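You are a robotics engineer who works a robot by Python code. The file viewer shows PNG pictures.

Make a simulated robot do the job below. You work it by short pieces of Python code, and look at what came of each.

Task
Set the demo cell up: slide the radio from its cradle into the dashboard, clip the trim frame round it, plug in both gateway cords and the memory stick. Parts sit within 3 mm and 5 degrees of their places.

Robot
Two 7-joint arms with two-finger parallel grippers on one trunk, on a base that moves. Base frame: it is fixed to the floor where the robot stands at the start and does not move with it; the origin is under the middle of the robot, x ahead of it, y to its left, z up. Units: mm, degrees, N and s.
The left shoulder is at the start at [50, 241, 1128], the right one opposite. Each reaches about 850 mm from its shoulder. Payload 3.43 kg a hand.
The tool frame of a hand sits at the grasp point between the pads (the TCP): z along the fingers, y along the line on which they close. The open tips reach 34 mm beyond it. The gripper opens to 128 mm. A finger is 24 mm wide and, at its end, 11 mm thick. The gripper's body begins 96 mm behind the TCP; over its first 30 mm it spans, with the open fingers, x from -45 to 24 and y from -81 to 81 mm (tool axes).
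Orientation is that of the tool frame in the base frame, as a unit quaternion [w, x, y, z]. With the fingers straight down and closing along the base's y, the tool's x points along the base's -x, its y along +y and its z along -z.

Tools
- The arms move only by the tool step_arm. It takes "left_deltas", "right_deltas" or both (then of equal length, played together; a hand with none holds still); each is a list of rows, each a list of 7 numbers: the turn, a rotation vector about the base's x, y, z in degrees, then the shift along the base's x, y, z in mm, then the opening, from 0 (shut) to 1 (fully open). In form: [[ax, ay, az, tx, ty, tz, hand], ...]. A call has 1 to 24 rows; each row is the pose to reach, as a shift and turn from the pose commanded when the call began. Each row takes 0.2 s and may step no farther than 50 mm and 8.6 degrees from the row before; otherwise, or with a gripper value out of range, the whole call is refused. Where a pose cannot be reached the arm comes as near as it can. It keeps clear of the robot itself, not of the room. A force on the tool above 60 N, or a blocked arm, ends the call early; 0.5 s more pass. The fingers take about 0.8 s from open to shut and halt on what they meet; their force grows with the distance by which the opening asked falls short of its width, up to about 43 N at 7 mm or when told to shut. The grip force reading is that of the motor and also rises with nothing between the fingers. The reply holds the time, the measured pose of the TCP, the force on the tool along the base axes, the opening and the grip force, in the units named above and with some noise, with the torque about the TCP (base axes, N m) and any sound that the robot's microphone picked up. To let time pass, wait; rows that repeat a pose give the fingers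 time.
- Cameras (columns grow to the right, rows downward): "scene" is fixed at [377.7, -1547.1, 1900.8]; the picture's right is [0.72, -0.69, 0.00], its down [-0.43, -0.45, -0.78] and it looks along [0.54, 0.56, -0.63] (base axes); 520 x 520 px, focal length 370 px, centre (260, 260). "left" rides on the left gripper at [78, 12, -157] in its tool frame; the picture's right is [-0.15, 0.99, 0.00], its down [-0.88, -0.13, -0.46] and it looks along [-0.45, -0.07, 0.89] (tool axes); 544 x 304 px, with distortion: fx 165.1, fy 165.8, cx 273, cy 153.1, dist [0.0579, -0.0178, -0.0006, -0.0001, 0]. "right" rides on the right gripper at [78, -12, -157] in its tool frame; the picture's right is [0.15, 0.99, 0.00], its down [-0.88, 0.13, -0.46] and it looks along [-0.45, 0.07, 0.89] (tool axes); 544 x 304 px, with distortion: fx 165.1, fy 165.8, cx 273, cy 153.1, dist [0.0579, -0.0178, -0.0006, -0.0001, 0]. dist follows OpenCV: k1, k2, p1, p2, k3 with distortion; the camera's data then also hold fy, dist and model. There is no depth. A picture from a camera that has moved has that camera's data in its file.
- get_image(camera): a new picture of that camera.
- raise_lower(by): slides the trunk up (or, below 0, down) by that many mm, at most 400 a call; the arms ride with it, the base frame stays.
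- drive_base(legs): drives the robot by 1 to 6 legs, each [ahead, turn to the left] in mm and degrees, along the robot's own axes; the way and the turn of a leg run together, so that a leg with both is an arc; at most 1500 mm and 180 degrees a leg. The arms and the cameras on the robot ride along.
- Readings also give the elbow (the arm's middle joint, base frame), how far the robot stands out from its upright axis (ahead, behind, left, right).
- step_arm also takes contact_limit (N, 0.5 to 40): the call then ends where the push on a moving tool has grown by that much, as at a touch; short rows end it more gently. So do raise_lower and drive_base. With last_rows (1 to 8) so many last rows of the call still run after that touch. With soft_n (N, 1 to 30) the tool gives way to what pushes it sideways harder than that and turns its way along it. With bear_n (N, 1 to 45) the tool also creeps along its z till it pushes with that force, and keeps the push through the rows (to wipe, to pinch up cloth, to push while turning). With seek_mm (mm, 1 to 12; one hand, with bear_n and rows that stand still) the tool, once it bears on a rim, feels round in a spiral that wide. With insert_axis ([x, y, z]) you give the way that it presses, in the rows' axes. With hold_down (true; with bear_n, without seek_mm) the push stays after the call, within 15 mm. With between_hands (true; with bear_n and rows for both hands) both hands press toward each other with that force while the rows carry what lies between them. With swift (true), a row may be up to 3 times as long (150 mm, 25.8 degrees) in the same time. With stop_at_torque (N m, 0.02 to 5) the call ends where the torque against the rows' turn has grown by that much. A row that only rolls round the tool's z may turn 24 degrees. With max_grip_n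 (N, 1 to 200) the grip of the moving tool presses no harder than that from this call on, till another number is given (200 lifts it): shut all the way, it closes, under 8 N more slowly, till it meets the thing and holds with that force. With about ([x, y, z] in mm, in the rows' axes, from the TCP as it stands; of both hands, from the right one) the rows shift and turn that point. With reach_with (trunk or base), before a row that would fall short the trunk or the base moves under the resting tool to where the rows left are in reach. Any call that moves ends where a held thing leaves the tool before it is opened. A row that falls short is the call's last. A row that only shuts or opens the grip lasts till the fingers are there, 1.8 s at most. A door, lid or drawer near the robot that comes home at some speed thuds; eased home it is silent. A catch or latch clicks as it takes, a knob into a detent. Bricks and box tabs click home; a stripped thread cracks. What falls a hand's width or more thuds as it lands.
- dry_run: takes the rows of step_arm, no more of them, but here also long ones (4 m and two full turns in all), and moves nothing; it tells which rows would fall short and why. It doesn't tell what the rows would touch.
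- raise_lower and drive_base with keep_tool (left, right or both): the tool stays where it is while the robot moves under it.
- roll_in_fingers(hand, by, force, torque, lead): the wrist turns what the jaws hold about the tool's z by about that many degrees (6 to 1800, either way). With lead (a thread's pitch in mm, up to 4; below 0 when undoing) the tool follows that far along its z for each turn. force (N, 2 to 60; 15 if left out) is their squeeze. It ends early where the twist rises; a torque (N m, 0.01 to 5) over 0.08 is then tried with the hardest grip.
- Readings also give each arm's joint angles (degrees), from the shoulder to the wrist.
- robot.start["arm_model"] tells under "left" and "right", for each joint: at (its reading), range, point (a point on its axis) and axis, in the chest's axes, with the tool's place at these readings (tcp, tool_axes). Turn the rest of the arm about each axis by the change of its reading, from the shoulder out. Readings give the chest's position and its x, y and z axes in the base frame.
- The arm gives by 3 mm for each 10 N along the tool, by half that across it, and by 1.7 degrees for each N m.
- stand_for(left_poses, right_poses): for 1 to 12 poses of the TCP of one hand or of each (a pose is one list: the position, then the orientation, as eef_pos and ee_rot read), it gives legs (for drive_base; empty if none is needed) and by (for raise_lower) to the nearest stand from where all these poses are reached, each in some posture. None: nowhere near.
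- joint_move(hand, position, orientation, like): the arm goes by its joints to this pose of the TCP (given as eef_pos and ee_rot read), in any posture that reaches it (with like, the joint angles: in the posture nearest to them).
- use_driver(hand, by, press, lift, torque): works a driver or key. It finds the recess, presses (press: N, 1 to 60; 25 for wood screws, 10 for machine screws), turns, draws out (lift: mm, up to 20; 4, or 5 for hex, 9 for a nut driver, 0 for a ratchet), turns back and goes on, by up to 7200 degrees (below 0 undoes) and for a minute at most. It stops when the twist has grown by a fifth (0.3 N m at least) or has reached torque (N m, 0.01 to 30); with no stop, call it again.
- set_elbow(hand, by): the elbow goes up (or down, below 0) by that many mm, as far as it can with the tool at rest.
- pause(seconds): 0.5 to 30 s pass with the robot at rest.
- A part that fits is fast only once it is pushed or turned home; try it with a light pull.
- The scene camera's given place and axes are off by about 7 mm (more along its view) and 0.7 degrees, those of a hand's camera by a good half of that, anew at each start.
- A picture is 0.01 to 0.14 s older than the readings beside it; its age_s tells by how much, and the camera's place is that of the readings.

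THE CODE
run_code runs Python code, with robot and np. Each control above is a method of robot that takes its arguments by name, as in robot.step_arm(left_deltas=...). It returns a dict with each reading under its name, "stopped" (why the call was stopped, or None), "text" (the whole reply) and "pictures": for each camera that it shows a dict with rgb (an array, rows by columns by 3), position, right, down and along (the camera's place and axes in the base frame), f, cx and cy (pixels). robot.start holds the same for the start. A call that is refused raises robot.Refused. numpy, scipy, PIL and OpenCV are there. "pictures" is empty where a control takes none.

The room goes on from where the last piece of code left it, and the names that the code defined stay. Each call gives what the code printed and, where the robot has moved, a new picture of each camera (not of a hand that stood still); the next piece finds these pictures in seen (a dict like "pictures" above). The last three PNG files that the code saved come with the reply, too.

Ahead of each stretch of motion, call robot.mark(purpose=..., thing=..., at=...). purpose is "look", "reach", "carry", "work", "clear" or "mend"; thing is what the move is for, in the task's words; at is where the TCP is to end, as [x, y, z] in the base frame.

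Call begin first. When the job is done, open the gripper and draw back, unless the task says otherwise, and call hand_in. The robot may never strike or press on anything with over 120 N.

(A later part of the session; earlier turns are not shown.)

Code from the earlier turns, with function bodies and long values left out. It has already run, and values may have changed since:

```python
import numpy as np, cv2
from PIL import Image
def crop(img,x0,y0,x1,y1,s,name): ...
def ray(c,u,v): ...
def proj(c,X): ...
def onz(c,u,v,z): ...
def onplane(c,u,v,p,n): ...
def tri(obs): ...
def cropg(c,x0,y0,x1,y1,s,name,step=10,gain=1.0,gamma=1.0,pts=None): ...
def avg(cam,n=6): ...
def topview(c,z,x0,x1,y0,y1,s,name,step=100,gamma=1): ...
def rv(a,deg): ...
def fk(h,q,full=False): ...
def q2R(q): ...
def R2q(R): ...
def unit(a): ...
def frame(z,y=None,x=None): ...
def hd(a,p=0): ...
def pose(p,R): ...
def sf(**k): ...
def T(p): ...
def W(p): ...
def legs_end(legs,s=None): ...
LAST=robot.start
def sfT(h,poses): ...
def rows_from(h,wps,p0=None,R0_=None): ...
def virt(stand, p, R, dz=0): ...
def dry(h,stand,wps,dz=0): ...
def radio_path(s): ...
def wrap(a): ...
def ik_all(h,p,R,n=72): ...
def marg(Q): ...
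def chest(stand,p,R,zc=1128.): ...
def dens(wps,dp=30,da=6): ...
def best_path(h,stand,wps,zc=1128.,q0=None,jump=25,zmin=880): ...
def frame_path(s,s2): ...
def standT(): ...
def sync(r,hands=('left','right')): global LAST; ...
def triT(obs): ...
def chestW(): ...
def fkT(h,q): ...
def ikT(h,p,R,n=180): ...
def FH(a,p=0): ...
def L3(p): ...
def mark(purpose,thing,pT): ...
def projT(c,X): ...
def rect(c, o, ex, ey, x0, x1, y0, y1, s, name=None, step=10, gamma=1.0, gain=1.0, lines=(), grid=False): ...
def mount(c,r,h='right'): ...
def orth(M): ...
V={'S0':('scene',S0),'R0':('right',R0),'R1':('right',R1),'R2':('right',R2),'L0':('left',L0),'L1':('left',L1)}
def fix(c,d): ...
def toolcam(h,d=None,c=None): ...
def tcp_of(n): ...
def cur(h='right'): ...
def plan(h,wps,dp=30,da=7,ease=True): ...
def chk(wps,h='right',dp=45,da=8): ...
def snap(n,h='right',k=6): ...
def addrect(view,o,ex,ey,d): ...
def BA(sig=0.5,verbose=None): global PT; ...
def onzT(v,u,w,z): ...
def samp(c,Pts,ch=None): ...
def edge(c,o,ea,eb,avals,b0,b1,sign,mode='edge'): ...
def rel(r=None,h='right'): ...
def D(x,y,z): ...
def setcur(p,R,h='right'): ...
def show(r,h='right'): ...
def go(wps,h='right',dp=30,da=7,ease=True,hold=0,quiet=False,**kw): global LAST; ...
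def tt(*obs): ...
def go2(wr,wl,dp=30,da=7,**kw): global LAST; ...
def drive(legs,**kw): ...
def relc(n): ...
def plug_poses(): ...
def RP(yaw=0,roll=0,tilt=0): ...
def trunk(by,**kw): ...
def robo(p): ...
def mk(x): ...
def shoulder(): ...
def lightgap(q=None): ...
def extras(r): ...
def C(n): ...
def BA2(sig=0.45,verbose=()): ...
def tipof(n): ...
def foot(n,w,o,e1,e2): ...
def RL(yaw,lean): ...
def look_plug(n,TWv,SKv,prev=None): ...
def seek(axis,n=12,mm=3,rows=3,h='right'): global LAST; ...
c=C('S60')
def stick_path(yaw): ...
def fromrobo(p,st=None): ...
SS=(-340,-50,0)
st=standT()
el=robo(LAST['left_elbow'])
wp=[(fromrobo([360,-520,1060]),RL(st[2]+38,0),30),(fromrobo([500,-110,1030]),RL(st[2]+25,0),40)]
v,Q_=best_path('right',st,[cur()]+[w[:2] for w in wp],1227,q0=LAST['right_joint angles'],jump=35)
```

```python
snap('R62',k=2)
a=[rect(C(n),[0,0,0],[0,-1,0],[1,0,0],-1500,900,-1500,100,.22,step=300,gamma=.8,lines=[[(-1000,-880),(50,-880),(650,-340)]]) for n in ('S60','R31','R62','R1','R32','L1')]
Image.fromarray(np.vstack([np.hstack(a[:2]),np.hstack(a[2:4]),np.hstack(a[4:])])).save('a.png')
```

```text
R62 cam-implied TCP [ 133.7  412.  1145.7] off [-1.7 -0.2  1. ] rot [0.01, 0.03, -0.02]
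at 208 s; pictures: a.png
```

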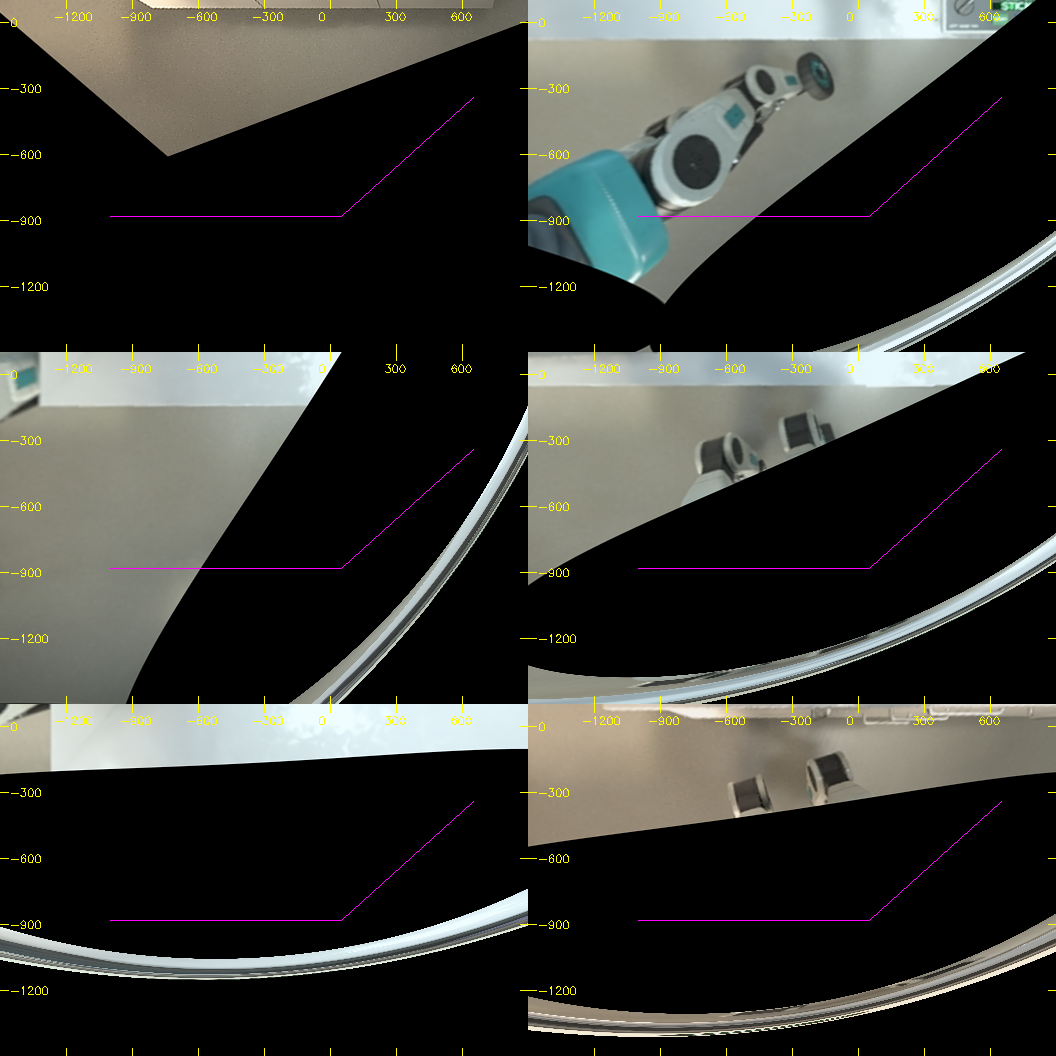

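```python
mark('reach','memory stick',[200,-125,825])
r=go(wp,dp=38,da=7)
st=standT();print(st)
if not r['stopped']:
    rad=st[0]+328
    l1=(-rad*np.radians(90-st[2]),90-st[2]);s1=legs_end([l1],st)
    legs=[l1,(-(s1[1]+50),0),(0,-90)];print(legs,legs_end(legs,st))
    r=drive(legs);show(r)
```

```text
t 212.2 | T pos [ 529.1  962.7 1032. ] z [0.002, -0.004, -1.0] y [-0.424, 0.906, -0.004] 
  F(T) [-0.5  0.2  0.5] M(T) [-0.03, -0.02, -0.03] w 39.7 gf 0.1 q [84.9, 24.5, -75.1, 85.7, 84.1, -102.5, 34.8] elbow [ 366.9  722.1 1205.3] chest z 1226.4
(np.float64(25.831823696489238), np.float64(1071.3058232290691), -0.40000000000000213)
[(np.float64(-558.2679410943207), 90.4), (np.float64(-767.4826221645324), 0), (0, -90)] (np.float64(-330.47019206292765), np.float64(-50.0), 0.0)
  ** cut short leg 1
stop None stand [-302.2  -55.9    0.5] [552.0, 280.0, 550.0, 422.0]
t 224.1 | T pos [ 202.  -157.1 1031.7] z [0.004, 0.0, -1.0] y [-0.436, 0.9, -0.002] 
  F(T) [0.1 0.3 0. ] M(T) [-0.01, -0.04, 0.0] w 39.7 gf 0.0 q [84.7, 24.8, -74.9, 86.1, 84.0, -102.3, 34.9] elbow [  42.1 -406.4 1203. ] chest z 1226.5
at 224 s; pictures: scene, right, left
```

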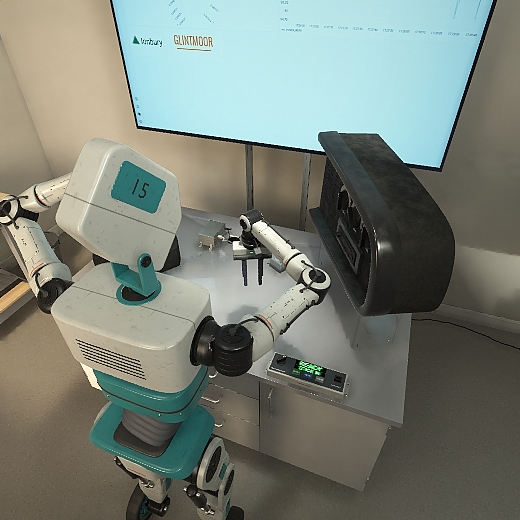

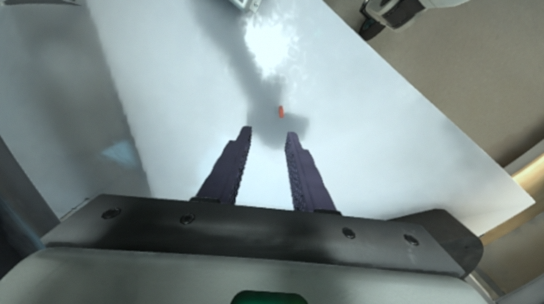

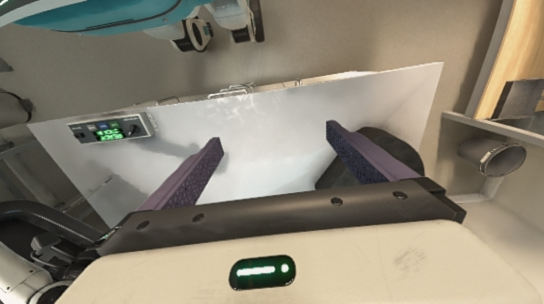

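```python
print(LAST['text'])
snap('R63',k=8);snap('L63','left',8);snap('S63','scene',6)
cropg(C('R63'),266,96,298,128,22,'a.png',step=5,pts=projT(C('R63'),np.array([[200,-125,814],[200,-125,760]])))
cropg(C('L63'),55,100,170,155,9,'b.png',step=10,gamma=.8)
```

```text
time_s: 224.1
left_eef_pos: [716.3, -589.6, 1232.6]
left_ee_rot: [0.0, -0.229, 0.973, 0.0]
left_contact_force: [0.8, 0.0, 0.4]
left_wrist_torque: [-0.02, 0.02, 0.0]
left_width: 127.6
left_gripper_force: 0.0
left_joint angles: [129.2, 56.3, -85.5, 116.5, -51.8, 111.5, -111.2]
left_elbow: [501.6, -417.0, 1342.5]
right_eef_pos: [1042.1, -816.4, 1031.7]
right_ee_rot: [0.002, -0.434, 0.901, 0.0]
right_contact_force: [0.0, 0.3, 0.0]
right_wrist_torque: [0.01, -0.04, 0.0]
right_width: 39.7
right_gripper_force: 0.0
right_joint angles: [84.7, 24.8, -74.9, 86.1, 84.0, -102.3, 34.9]
right_elbow: [1005.6, -1110.3, 1203.0]
trunk travel left (down, up): [-398.0, 4.0]
robot x, y, heading: [543.6, -943.0, 26.1]
stands out: [552.0, 280.0, 550.0, 422.0]
chest position: [542.7, -940.1, 1226.5]
chest axes: [[0.8968, 0.4425, 0.0], [-0.4425, 0.8968, -0.0002], [-0.0001, 0.0001, 1.0]]
stops so far: 1
cut short: leg 1
R63 cam-implied TCP [ 202.1 -157.5 1030.6] off [ 0.1 -0.4 -1.1] rot [-0.02, -0.08, -0.11]
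L63 cam-implied TCP [   5.4  188.  1231.6] off [-0.9 -0.2 -1. ] rot [-0.02, 0.06, -0.11]
at 224 s; pictures: a.png, b.png
```

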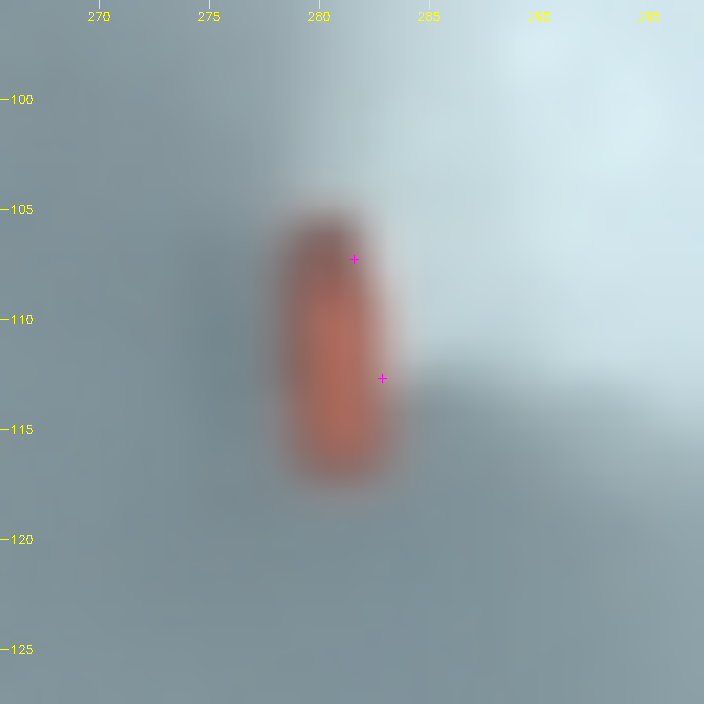

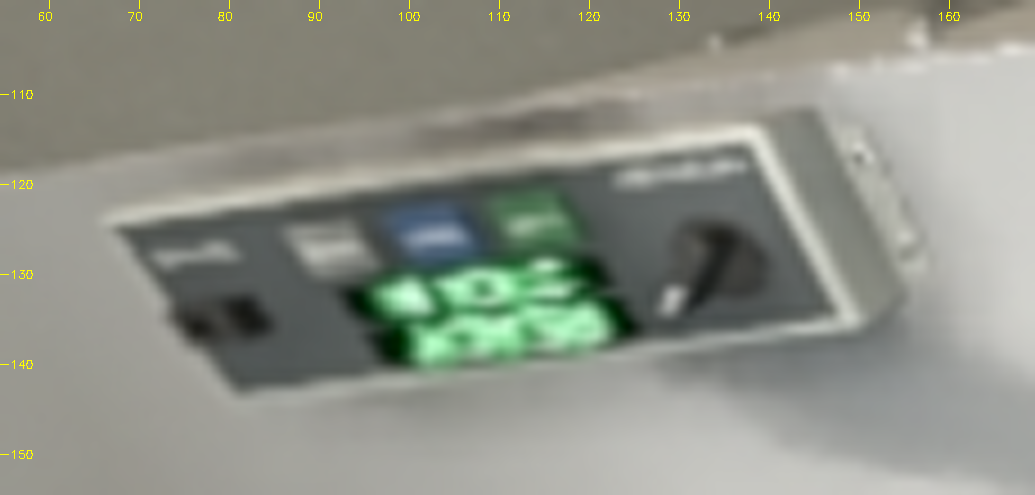

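```python
from scipy.optimize import least_squares
from scipy.ndimage import gaussian_filter
def redness(c):
    a=c.get('f32',c['rgb']).astype(float);return a[...,0]-(a[...,1]+a[...,2])/2
def boxpts(u,v,hh,w,t,z0,z1):
    ex=hd(hh,0);ey=hd(hh+90,0)
    return np.array([np.array([u,v,z])+a*w/2*ex+b*t/2*ey for z in (z0,z1) for a,b in ((-1,-1),(1,-1),(1,1),(-1,1))])
def sil(c,P,x0,y0,n,off=(0,0),ss=4,blur=1.):
    from scipy.spatial import ConvexHull
    uv=projT(c,P)+off;h=ConvexHull(uv)
    g=(np.arange(n*ss)+.5)/ss-.5;X,Y=np.meshgrid(x0+g,y0+g)
    d=np.max(h.equations[:,0,None,None]*X+h.equations[:,1,None,None]*Y+h.equations[:,2,None,None],0)
    m=np.clip(.5-d*ss,0,1);m=gaussian_filter(m,blur*ss)
    return m.reshape(n,ss,n,ss).mean((1,3))
def stickcrop(v,P,n=28,s=10):
    c=C(v);uv=projT(c,P);x0,y0=(uv.mean(0)-n/2).round().astype(int)
    H,Wd=c['rgb'].shape[:2]
    if x0<0 or y0<0 or x0+n>Wd or y0+n>H: return np.zeros((n*s,n*s,3),np.uint8)
    a=np.ascontiguousarray(np.clip(cv2.resize(c.get('f32',c['rgb']).astype(np.float32)[y0:y0+n,x0:x0+n],None,fx=s,fy=s,interpolation=cv2.INTER_CUBIC),0,255).astype(np.uint8))
    q=((uv-[x0,y0]+.5)*s).round().astype(int)
    for k in range(0,len(q),8):
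        for i in range(4):
            for a_,b_ in ((i,(i+1)%4),(i+4,(i+1)%4+4),(i,i+4)): cv2.line(a,tuple(map(int,q[k+a_])),tuple(map(int,q[k+b_])),(0,255,255),1)
    cv2.putText(a,v,(3,12),0,.45,(255,255,0));return a
P=np.vstack([boxpts(204,-126,25,18,9,772,814),boxpts(204,-126,25,12,4.5,760,772)])
vs=['S60','R1','L1','R31','R32','R62','R63','R60']
a=[stickcrop(v,P,26) for v in vs]
Image.fromarray(np.vstack([np.hstack(a[:4]),np.hstack(a[4:])])).save('a.png')
print(tt(('S60',337.7,377),('L63',75.8,135.5)))
```

```text
(array([  55.5, -520.8,  812.6]), [1.8, 1.8])
at 224 s; pictures: a.png
```

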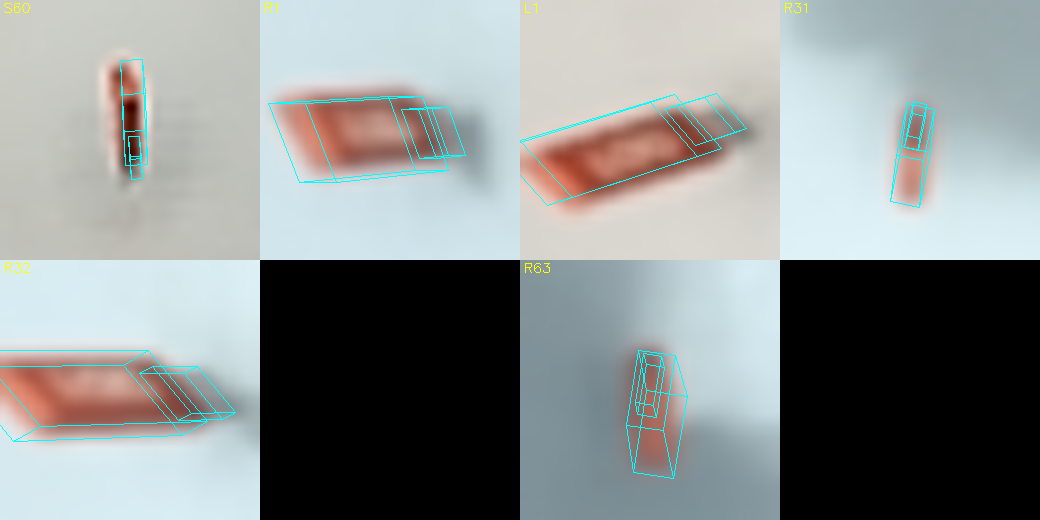

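```python
def fit_stick(vs,x0,n=40,sig=.6,fixdim=False):
    P=boxpts(*x0);D_=[]
    for v in vs:
        c=C(v);xy=(projT(c,P).mean(0)-n/2).round().astype(int);rd=redness(c)[xy[1]:xy[1]+n,xy[0]:xy[0]+n];D_.append((c,xy,rd))
    def res(x):
        o=[]
        for i,(c,xy,rd) in enumerate(D_):
            off=x[7+3*i:9+3*i];m=sil(c,boxpts(*x[:7]),*xy,n,off,blur=abs(x[9+3*i]))
            A=np.c_[m.ravel(),np.ones(n*n)];k=np.linalg.lstsq(A,rd.ravel(),rcond=None)[0]
            o+=[(A@k-rd.ravel())/15,off/sig,[(x[9+3*i]-.9)/.15]]
        if fixdim: o.append((x[3:7]-x0[3:7])*3)
        return np.concatenate(o)
    s=least_squares(res,np.r_[x0,[0,0,.9]*len(vs)],diff_step=None,x_scale=1.,jac='3-point')
    cov=np.linalg.inv(s.jac.T@s.jac);print(s.x[:7],np.sqrt(np.diag(cov))[:7]);print(s.x[7:].reshape(-1,3).round(2).tolist());return s.x[:7]
xs=fit_stick(['S60','R1','L1','R31','R32','R63'],np.array([204,-126,30,17,8,772,812.]))
```

```text
[ 204.4 -125.7   36.4   16.4    8.3  771.   812.2] [0.7 0.8 1.5 0.2 0.5 1.2 1.1]
[[-0.7, -0.26, 0.85], [-0.47, -0.95, 1.15], [0.32, 1.0, 1.04], [0.17, 0.36, 1.09], [0.36, -0.13, 1.16], [-0.21, -0.24, 1.17]]
at 224 s; pictures: none, as the robot has not moved
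```

```python
mark('reach','memory stick',[204.4,-125.7,817])
Rg=RL(36.4,0)
chk([([204.4,-125.7,862],Rg,32),([204.4,-125.7,817],Rg,32)])
r=go([([204.4,-127,900],Rg,32),([204.4,-125.7,862],Rg,32)],dp=28,hold=1)
snap('R64',k=10)
P=np.vstack([boxpts(*xs),boxpts(*xs[:3],12,4.5,760,771)])
Image.fromarray(stickcrop('R64',P,56,16)).save('a.png')
x2=fit_stick(['R64'],xs,sig=.02,fixdim=True,n=30)
```

```text
every row is in reach
t 226.2 | T pos [ 205.6 -126.   862.3] z [-0.0, 0.002, -1.0] y [-0.595, 0.804, 0.002] 
  F(T) [-0.8 -0.5 -0.7] M(T) [0.01, 0.02, 0.0] w 30.8 gf 0.1 q [70.5, 19.0, -84.2, 77.7, 72.2, -85.2, 22.6] elbow [  36.7 -374.1 1128.7] chest z 1226.3
R64 cam-implied TCP [ 204.8 -125.5  861.7] off [-0.9  0.5 -0.6] rot [-0.01, -0.15, -0.06]
[ 204.5 -125.1   34.3   16.3    7.9  771.   812.2] [0.2 0.1 1.1 0.3 0.2 0.3 0.3]
[[0.0, 0.0, 1.17]]
at 226 s; pictures: scene, right, a.png
```

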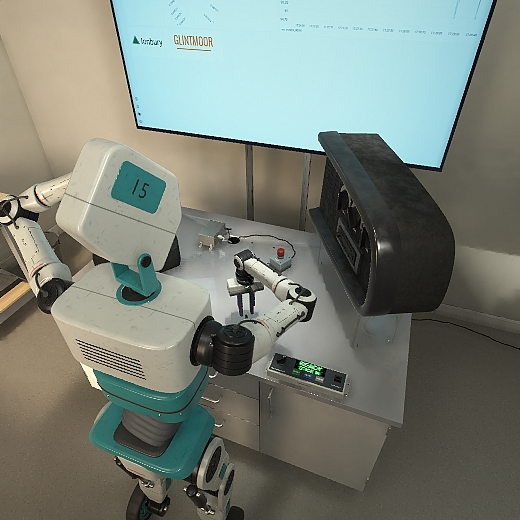

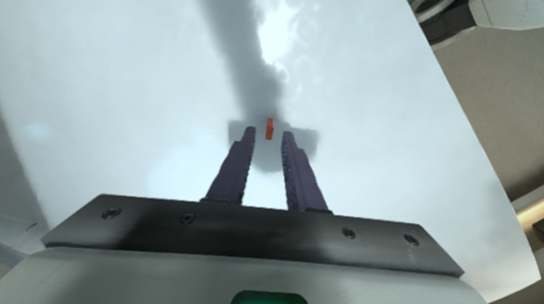

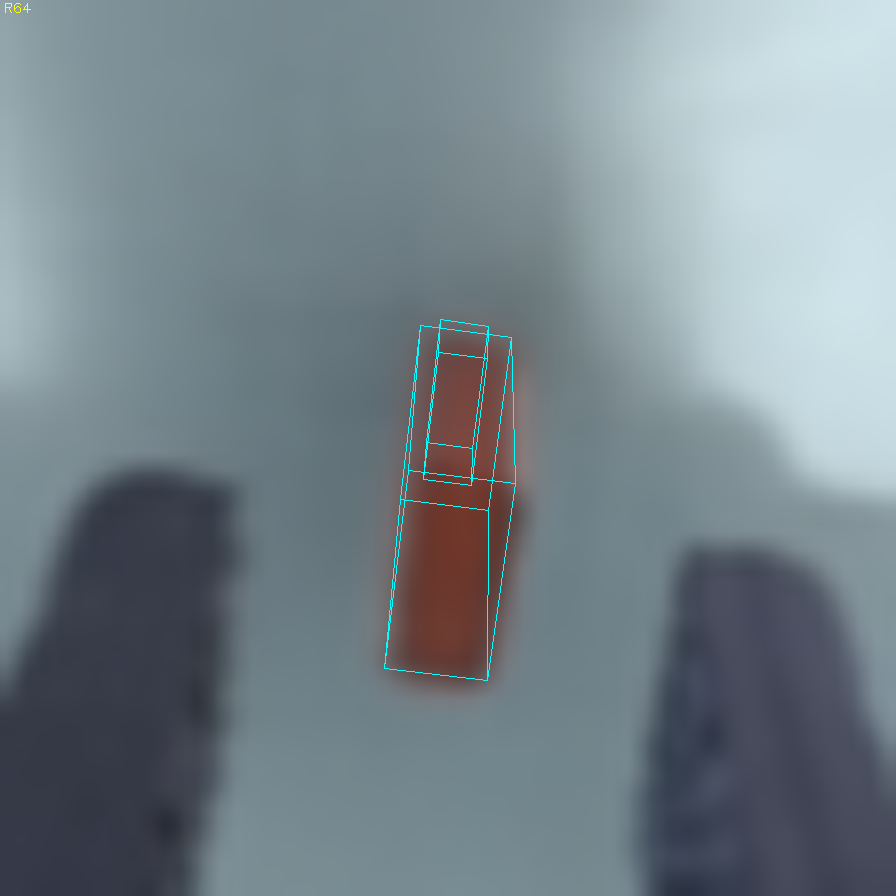

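```python
Rg=RL(35.3,0);pg=np.array([204.1,-125.3,819])
r=go([(pg,Rg,22)],dp=14,hold=1)
snap('R65',k=10)
x3=fit_stick(['R65'],xs,sig=.02,fixdim=True,n=36)
p,R=tcp_of('R65');o=R.T@(np.array([x3[0],x3[1],790])-p);print('stick in tool',o)
if abs(o[1])<1.5 and abs(o[0])<2:
    r=go([(pg,Rg,0)],max_grip_n=20,hold=1)
    snap('R66',k=10)
P=np.vstack([boxpts(*x3),boxpts(*x3[:3],12,4.5,760,771)])
Image.fromarray(np.hstack([stickcrop(v,P,48,11) for v in ('R65','R66') if v in V])).save('a.png')
```

```text
t 227.6 | T pos [ 204.  -124.7  819.1] z [-0.004, 0.004, -1.0] y [-0.58, 0.814, 0.005] 
  F(T) [ 0.2 -0.7 -0.4] M(T) [-0.01, 0.03, 0.01] w 23.9 gf 0.0 q [66.6, 17.3, -85.5, 73.3, 69.5, -81.2, 21.8] elbow [  29.5 -364.7 1110.6] chest z 1226.3
R65 cam-implied TCP [ 204.1 -125.2  818.2] off [ 0.1 -0.6 -0.9] rot [-0.1, -0.18, -0.04]
[ 203.  -126.4   34.4   16.2    7.6  771.1  812. ] [0.2 0.1 0.9 0.3 0.2 0.3 0.3]
[[-0.0, 0.0, 1.1]]
stick in tool [ 1.6 -0.4 28.2]
t 229.1 | T pos [ 203.7 -124.4  819.1] z [-0.002, 0.004, -1.0] y [-0.572, 0.82, 0.004] 
  F(T) [-0.2  0.2  0.3] M(T) [-0.03, -0.01, 0.01] w 7.7 gf 28.9 q [66.6, 17.3, -85.4, 73.4, 69.4, -81.2, 22.3] elbow [  29.5 -364.7 1110.6] chest z 1226.3
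R66 cam-implied TCP [ 204.9 -124.5  819.4] off [ 1.2 -0.   0.3] rot [0.0, -0.16, 0.03]
at 229 s; pictures: scene, right, a.png
```

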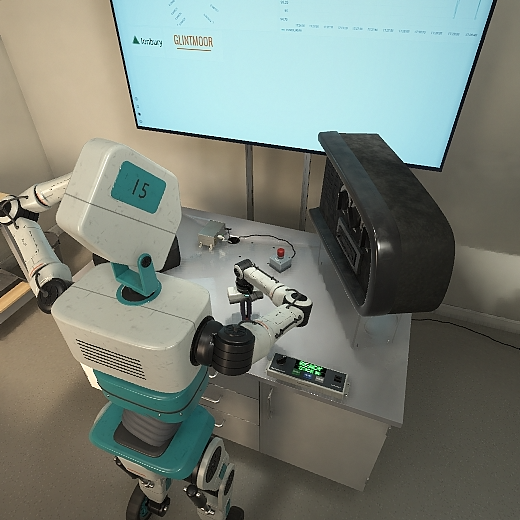

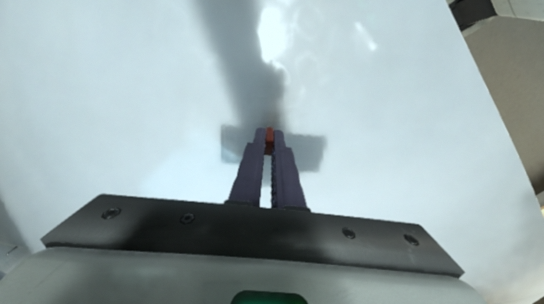

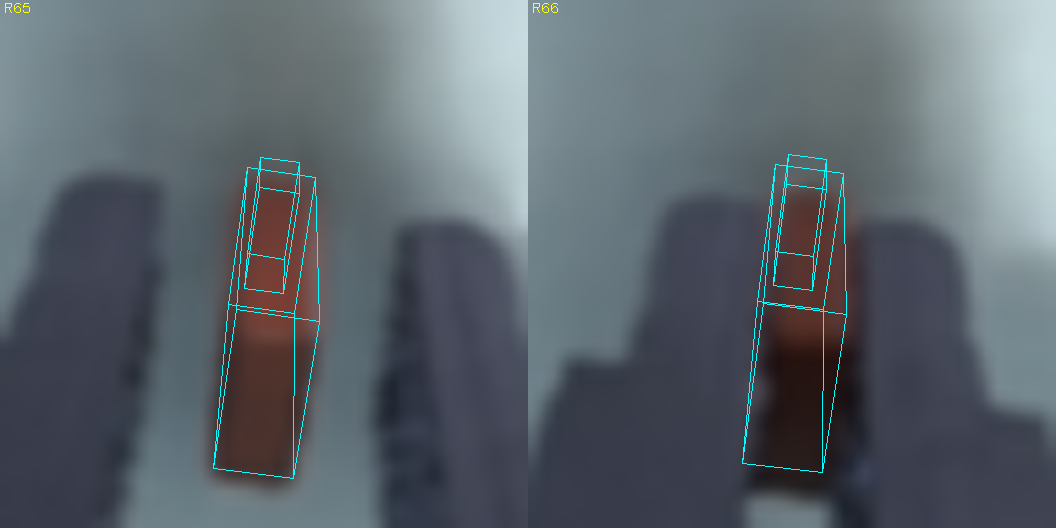

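```python
TS=np.array([-.1,0,59.5]);PU=np.array([55.5,-520.8,812.6])
mark('carry','memory stick',PU+[0,0,48])
wp=[([202,-130,870],Rg,None),([150,-250,925],RL(55,0),None),([60,-450,910],RL(87,0),None),([55.5,-494,890],RL(90,0),None)]
chk(wp)
r=go(wp,dp=28,da=6,hold=1,max_grip_n=28)
snap('R67',k=12);snap('L67','left',8);snap('S67','scene',8)
rect(C('R67'),[0,0,812],[0,-1,0],[1,0,0],470,570,0,100,10,'a.png',step=10,gamma=.6,gain=1.6)
```

```text
every row is in reach
t 233.1 | T pos [  55.7 -494.2  890.8] z [-0.003, -0.002, -1.0] y [-1.0, 0.003, 0.003] 
  F(T) [0.1 0.5 0. ] M(T) [0.03, 0.03, 0.02] w 7.7 gf 28.6 q [64.0, 86.7, -81.9, 111.0, 82.0, -74.0, -63.9] elbow [-207.6 -600.6 1211.9] chest z 1227.3
R67 cam-implied TCP [  56.  -493.2  891.8] off [0.2 1.  1. ] rot [0.05, -0.12, 0.0]
L67 cam-implied TCP [   5.6  187.8 1231.6] off [-0.8 -0.1 -1. ] rot [0.07, 0.03, -0.11]
at 233 s; pictures: scene, right, a.png
```

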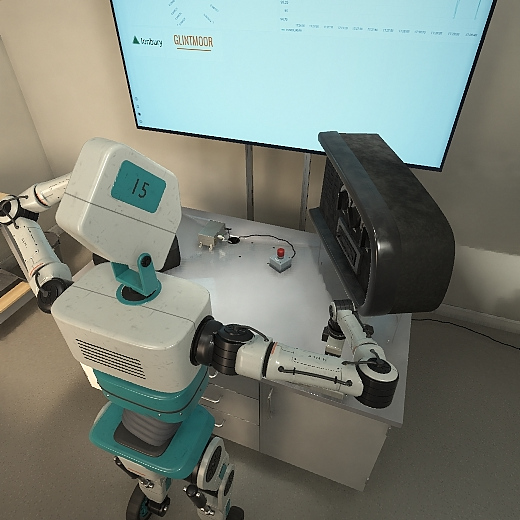

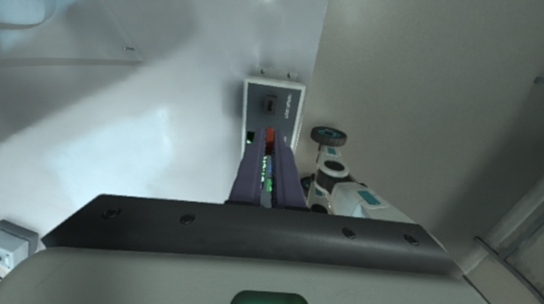

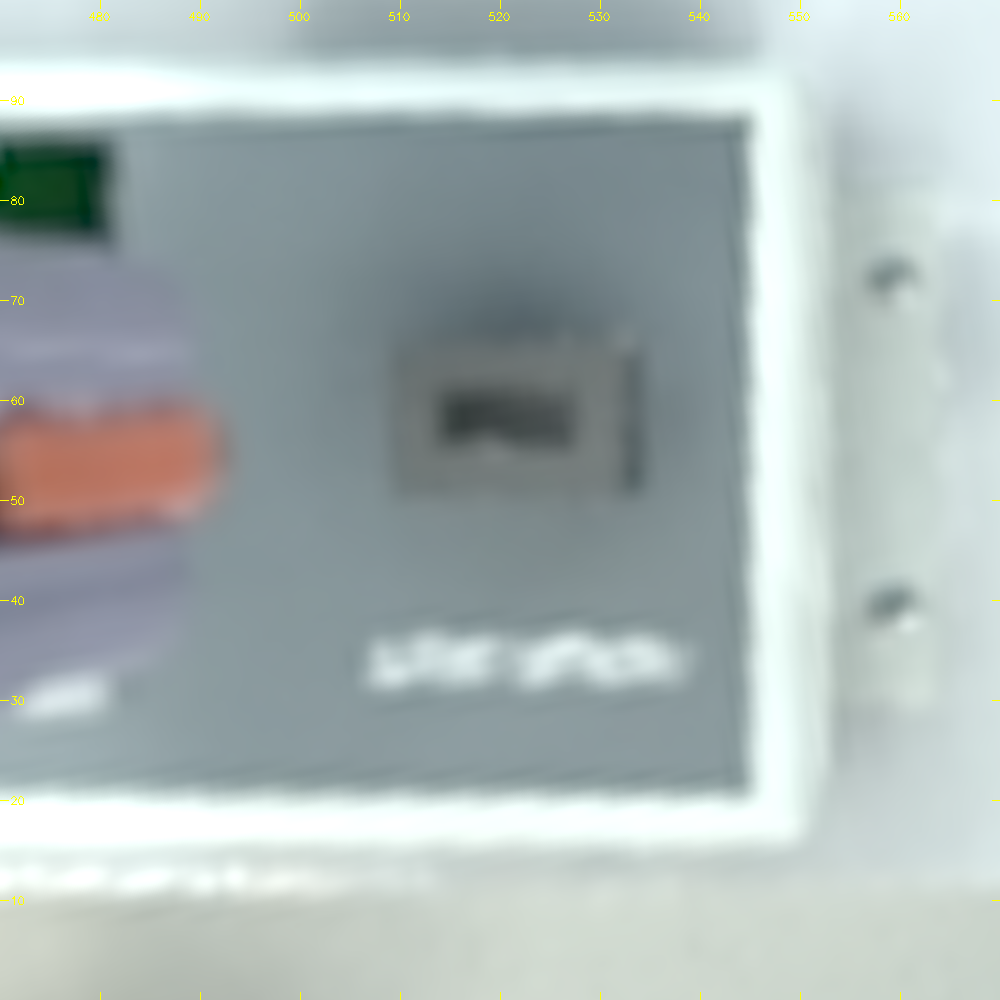

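```python
uv=projT(C('R67'),np.array([[58,-520.7,812]]))[0];print(uv)
print(tt(('S60',337.7,377),('L63',75.8,135.5),('R67',*uv)))
print(tt(('L63',75.8,135.5),('R67',*uv)),tt(('S60',337.7,377),('R67',*uv)))
rect(C('R67'),[0,0,812],[0,-1,0],[1,0,0],503,540,45,71,26,'a.png',step=2,gamma=.8,gain=4.5)
def heldpts(v='R67'):
    p,R=tcp_of(v);B=np.vstack([boxpts(TS[0],0,0,16.4,8,TS[2]-52.5,TS[2]-12),boxpts(TS[0],0,0,12,4.5,TS[2]-12,TS[2])]);return p+B@R.T
P=np.vstack([heldpts(),boxpts(58,-520.7,90,22,15,800,812)])
c=C('L67');u0=projT(c,P).mean(0).astype(int)
cropg(c,u0[0]-22,u0[1]-18,u0[0]+22,u0[1]+18,20,'b.png',step=5,gamma=.7,pts=projT(c,P))
```

```text
269.57796543120236
Traceback (most recent call last):
  File "code119", line 2, in <module>
    print(tt(('S60',337.7,377),('L63',75.8,135.5),('R67',*uv)))
                                                  ^^^^^^^^^^^
TypeError: Value after * must be an iterable, not numpy.float64
at 233 s; pictures: none, as the robot has not moved
```

```python
uv=projT(C('R67'),np.array([[58,-520.7,812]]));print(uv)
print(tt(('S60',337.7,377),('L63',75.8,135.5),('R67',*uv)))
print(tt(('L63',75.8,135.5),('R67',*uv)),tt(('S60',337.7,377),('R67',*uv)))
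rect(C('R67'),[0,0,812],[0,-1,0],[1,0,0],503,540,45,71,26,'a.png',step=2,gamma=.8,gain=4.5)
def heldpts(v='R67'):
    p,R=tcp_of(v);B=np.vstack([boxpts(TS[0],0,0,16.4,8,TS[2]-52.5,TS[2]-12),boxpts(TS[0],0,0,12,4.5,TS[2]-12,TS[2])]);return p+B@R.T
P=np.vstack([heldpts(),boxpts(58,-520.7,90,22,15,800,812)])
c=C('L67');u0=projT(c,P).mean(0).astype(int)
cropg(c,u0[0]-22,u0[1]-18,u0[0]+22,u0[1]+18,20,'b.png',step=5,gamma=.7,pts=projT(c,P))
```

```text
[269.6 105.4]
(array([  56.6, -521. ,  811.9]), [2.3, 1.6, 1.4])
(array([  57.5, -521.1,  813.7]), [0.6, 0.6]) (array([  57.8, -519.9,  806.5]), [0.3, 0.3])
at 233 s; pictures: a.png, b.png
```

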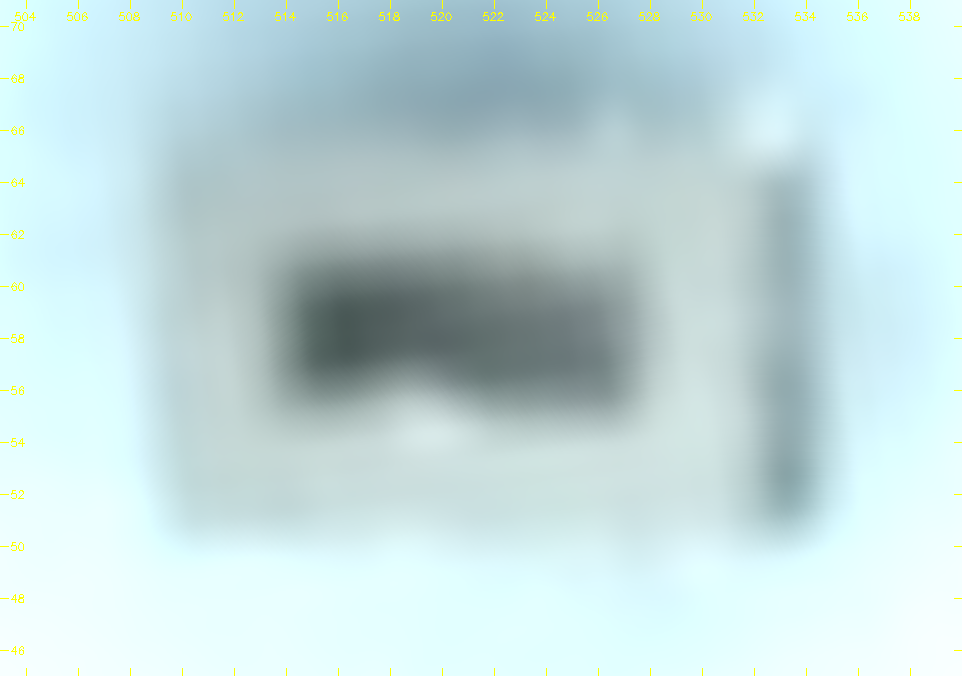

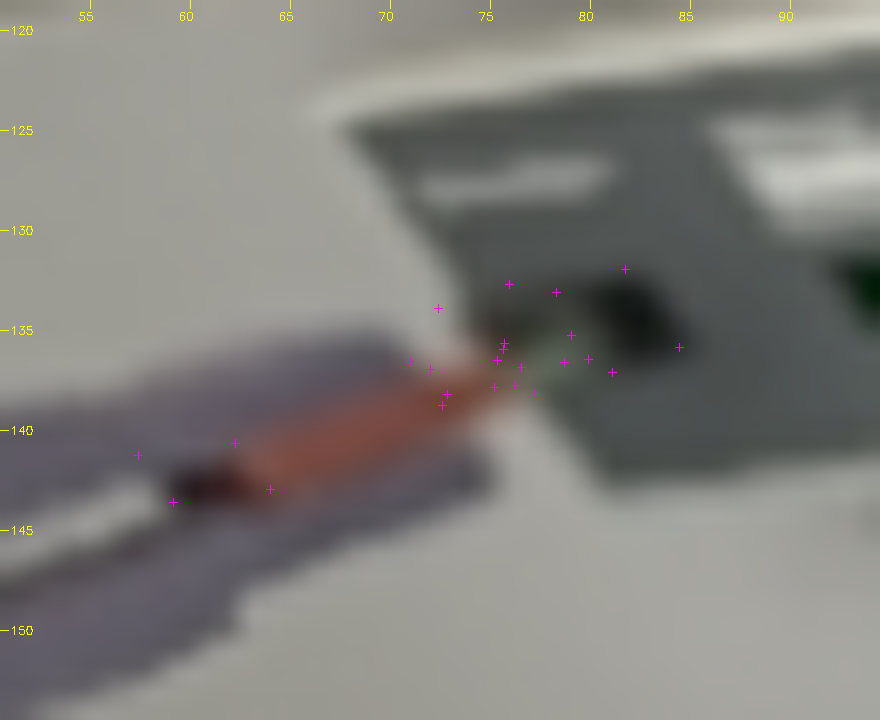

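```python
PU=np.array([58,-520.7,812.])
Ri=RL(89.7,0)
r=go([([57.3,-521.3,876],Ri,None)],dp=10,hold=1)
snap('R68',k=12)
def reg(v,ref='R67',z=800,box=(512,553,12,96),s=6):
    # shift of the panel features in view v against ref, on the panel plane (fingers masked)
    A=[cv2.cvtColor(rect(C(n),[0,0,z],[0,-1,0],[1,0,0],*box,s,step=1000,gamma=.6),cv2.COLOR_RGB2GRAY).astype(np.float32) for n in (ref,v)]
    m=np.ones_like(A[0],np.uint8);X,Y=np.meshgrid(box[0]+np.arange(m.shape[1])/s,box[3]-np.arange(m.shape[0])/s)
    m[(X<537)&(Y>44)&(Y<76)]=0;m[X<521]=0
    hp=lambda a:a-cv2.GaussianBlur(a,(0,0),4*s)
    wm=np.eye(2,3,dtype=np.float32);cc,wm=cv2.findTransformECC(hp(A[0]),hp(A[1]),wm,cv2.MOTION_TRANSLATION,(3,100,1e-6),m,5)
    return np.array([-wm[1,2]/s,-wm[0,2]/s,0]),cc
def look_usb(v):
    d,cc=reg(v);p,R=tcp_of(v);print('shift',d,round(cc,2),'tip-port',p+R@(TS+[0,-.3,0])-(PU+d))
    a=[]
    for n,dd in (('R67',0*d),(v,d)):
        q=PU+dd;L=[[(-q[1]+x,q[0]+y) for x,y in ((-w,-t),(w,-t),(w,t),(-w,t),(-w,-t))] for w,t in ((6.6,2.7),(11.3,7.5))]
        a.append(rect(C(n),[0,0,812],[0,-1,0],[1,0,0],490,556,25,92,8,step=5,gamma=.7,gain=2.5,lines=L))
    Image.fromarray(np.hstack(a)).save('a.png')
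look_usb('R68')
```

```text
t 234.4 | T pos [  58.4 -522.1  876.6] z [-0.003, -0.002, -1.0] y [-1.0, 0.003, 0.003] 
  F(T) [0.8 0.1 0. ] M(T) [0.01, -0.04, 0.0] w 7.7 gf 28.3 q [62.3, 87.0, -82.5, 105.8, 82.8, -71.2, -69.2] elbow [-212.6 -604.6 1212. ] chest z 1227.3
R68 cam-implied TCP [  57.7 -522.1  876.8] off [-0.7  0.1  0.2] rot [0.04, -0.12, -0.04]
shift [-0.9 -2.5  0. ] 0.97 tip-port [0.9 1.2 5.3]
at 234 s; pictures: scene, right, a.png
```

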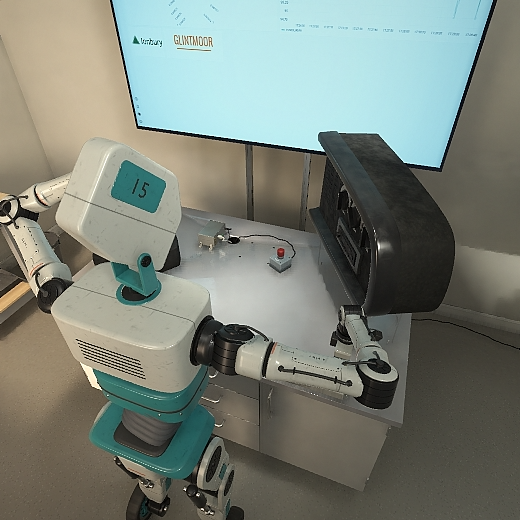

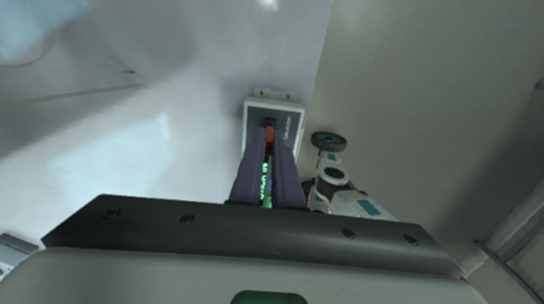

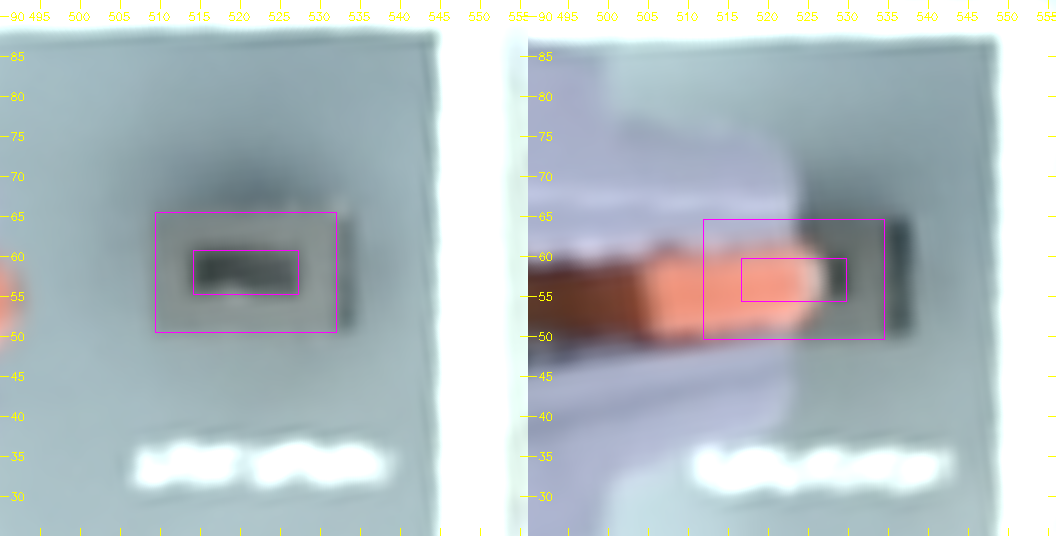

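```python
mark('work','memory stick',[56.8,-522.2,860])
r=go([([56.8,-522.2,874],Ri,None),([56.8,-522.2,862],Ri,None)],dp=1.5,ease=False,contact_limit=4,hold=2)
snap('R69',k=10);look_usb('R69');print(cur()[0])
```

```text
t 237.0 | T pos [  57.3 -521.2  861.8] z [-0.002, -0.004, -1.0] y [-1.0, 0.003, 0.002] 
  F(T) [-0.1  0.  -0.2] M(T) [-0.0, -0.01, 0.02] w 7.7 gf 28.9 q [60.7, 86.2, -83.4, 105.0, 81.8, -68.9, -68.9] elbow [-210.8 -604.2 1206.1] chest z 1227.3
R69 cam-implied TCP [  56.5 -520.4  862.7] off [-0.8  0.9  0.9] rot [0.12, -0.09, -0.04]
shift [-1.  -0.9  0. ] 0.98 tip-port [-0.2  1.2 -8.8]
[  56.8 -522.2  862. ]
at 237 s; pictures: scene, right, a.png
```

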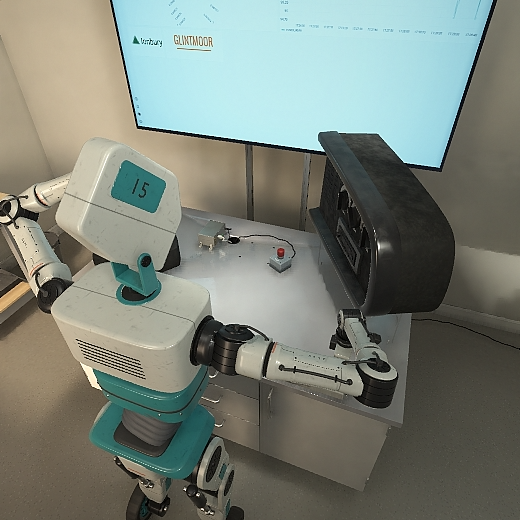

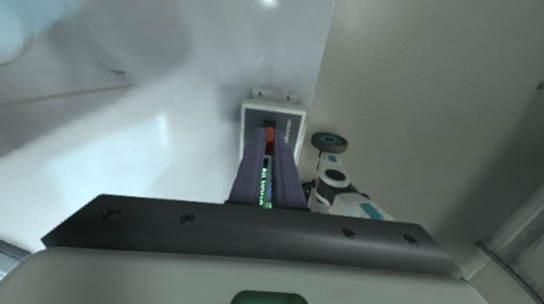

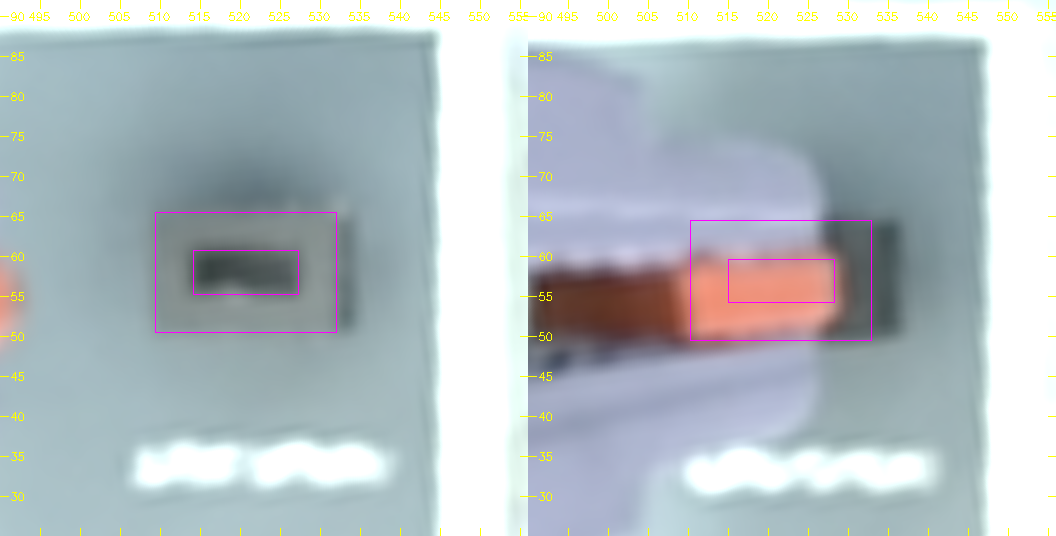

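```python
r=go([([56.8,-522.2,852],Ri,None)],dp=1.2,ease=False,contact_limit=16,hold=2)
snap('R70',k=10);look_usb('R70');print(cur()[0])
snap('L70','left',8)
Image.fromarray(np.vstack([rect(C(n),[0,0,800],[0,-1,0],[1,0,0],270,600,0,110,3.2,step=20,gamma=.8) for n in ('L63','L70')])).save('b.png')
```

```text
** heard snap
t 239.4 | T pos [  57.8 -521.4  858.5] z [-0.001, -0.003, -1.0] y [-1.0, 0.003, 0.001] 
  F(T) [-2.6 -0.3 14. ] M(T) [0.09, 0.03, 0.02] w 7.7 gf 28.3 q [60.2, 85.7, -83.5, 104.3, 81.7, -68.2, -69.0] elbow [-204.3 -602.  1209.9] chest z 1228.1
R70 cam-implied TCP [  57.5 -521.6  858.1] off [-0.3 -0.2 -0.4] rot [0.1, -0.1, -0.09]
shift [-0.6 -2.4  0. ] 0.97 tip-port [  0.4   1.5 -13.4]
[  56.8 -522.2  852. ]
L70 cam-implied TCP [   3.9  188.5 1231.5] off [-0.2  0.2 -0.2] rot [0.06, -0.07, -0.06]
at 239 s; pictures: scene, right, a.png, b.png
```

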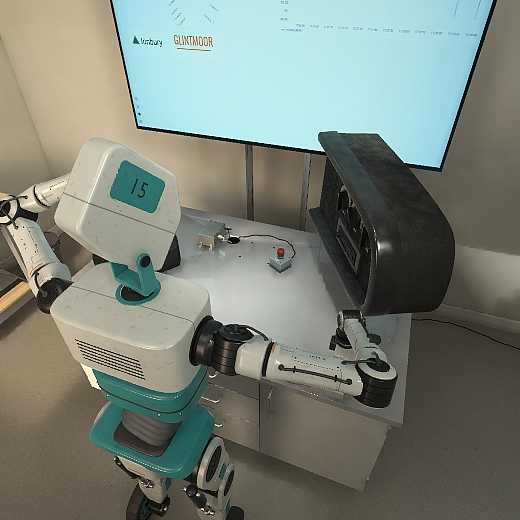

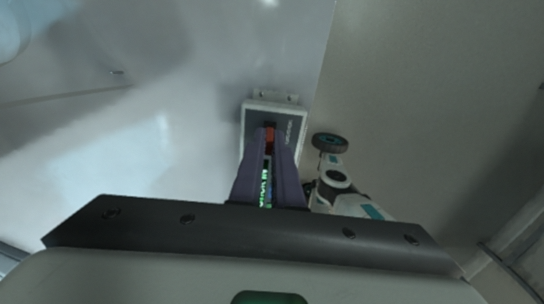

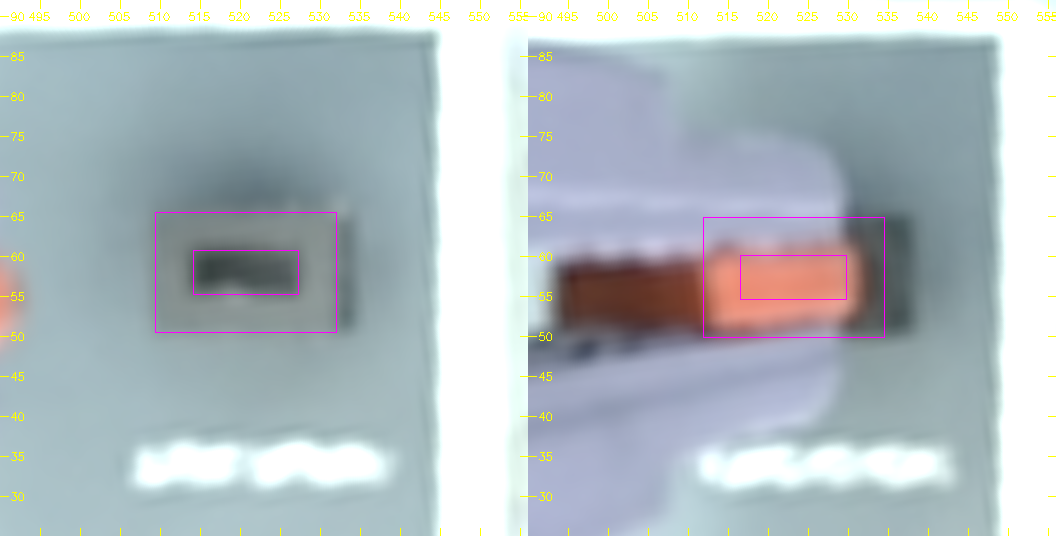

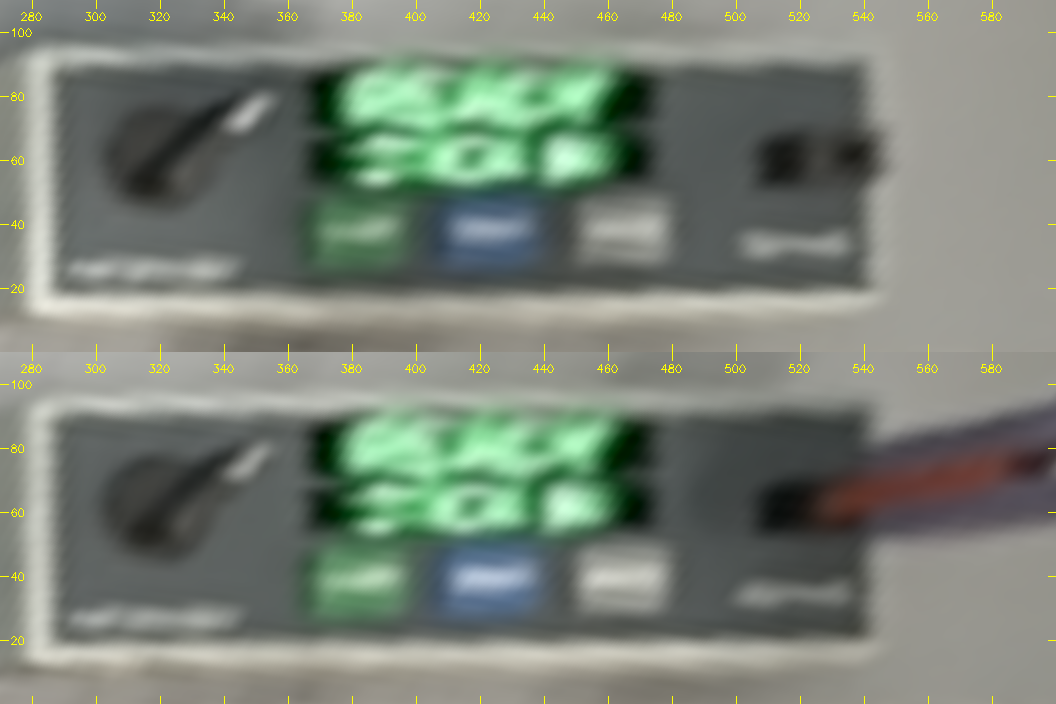

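```python
mark('work','memory stick',[57,-522.2,860])
r=go([([56.8,-522.2,859.8],Ri,None)],dp=2,ease=False,hold=3)
snap('R71',k=6);look_usb('R71')
```

```text
t 240.9 | T pos [  57.8 -521.6  858.5] z [-0.003, -0.002, -1.0] y [-1.0, 0.003, 0.003] 
  F(T) [ 0.7  0.5 -3.2] M(T) [0.03, -0.04, 0.03] w 7.7 gf 28.8 q [60.2, 85.9, -83.4, 104.7, 81.7, -68.3, -68.8] elbow [-209.7 -601.1 1209.2] chest z 1228.1
R71 cam-implied TCP [  57.4 -521.8  858.1] off [-0.4 -0.2 -0.4] rot [0.12, -0.22, -0.07]
shift [-0.6 -2.5  0. ] 0.97 tip-port [  0.4   1.6 -13.4]
at 241 s; pictures: scene, a.png
```

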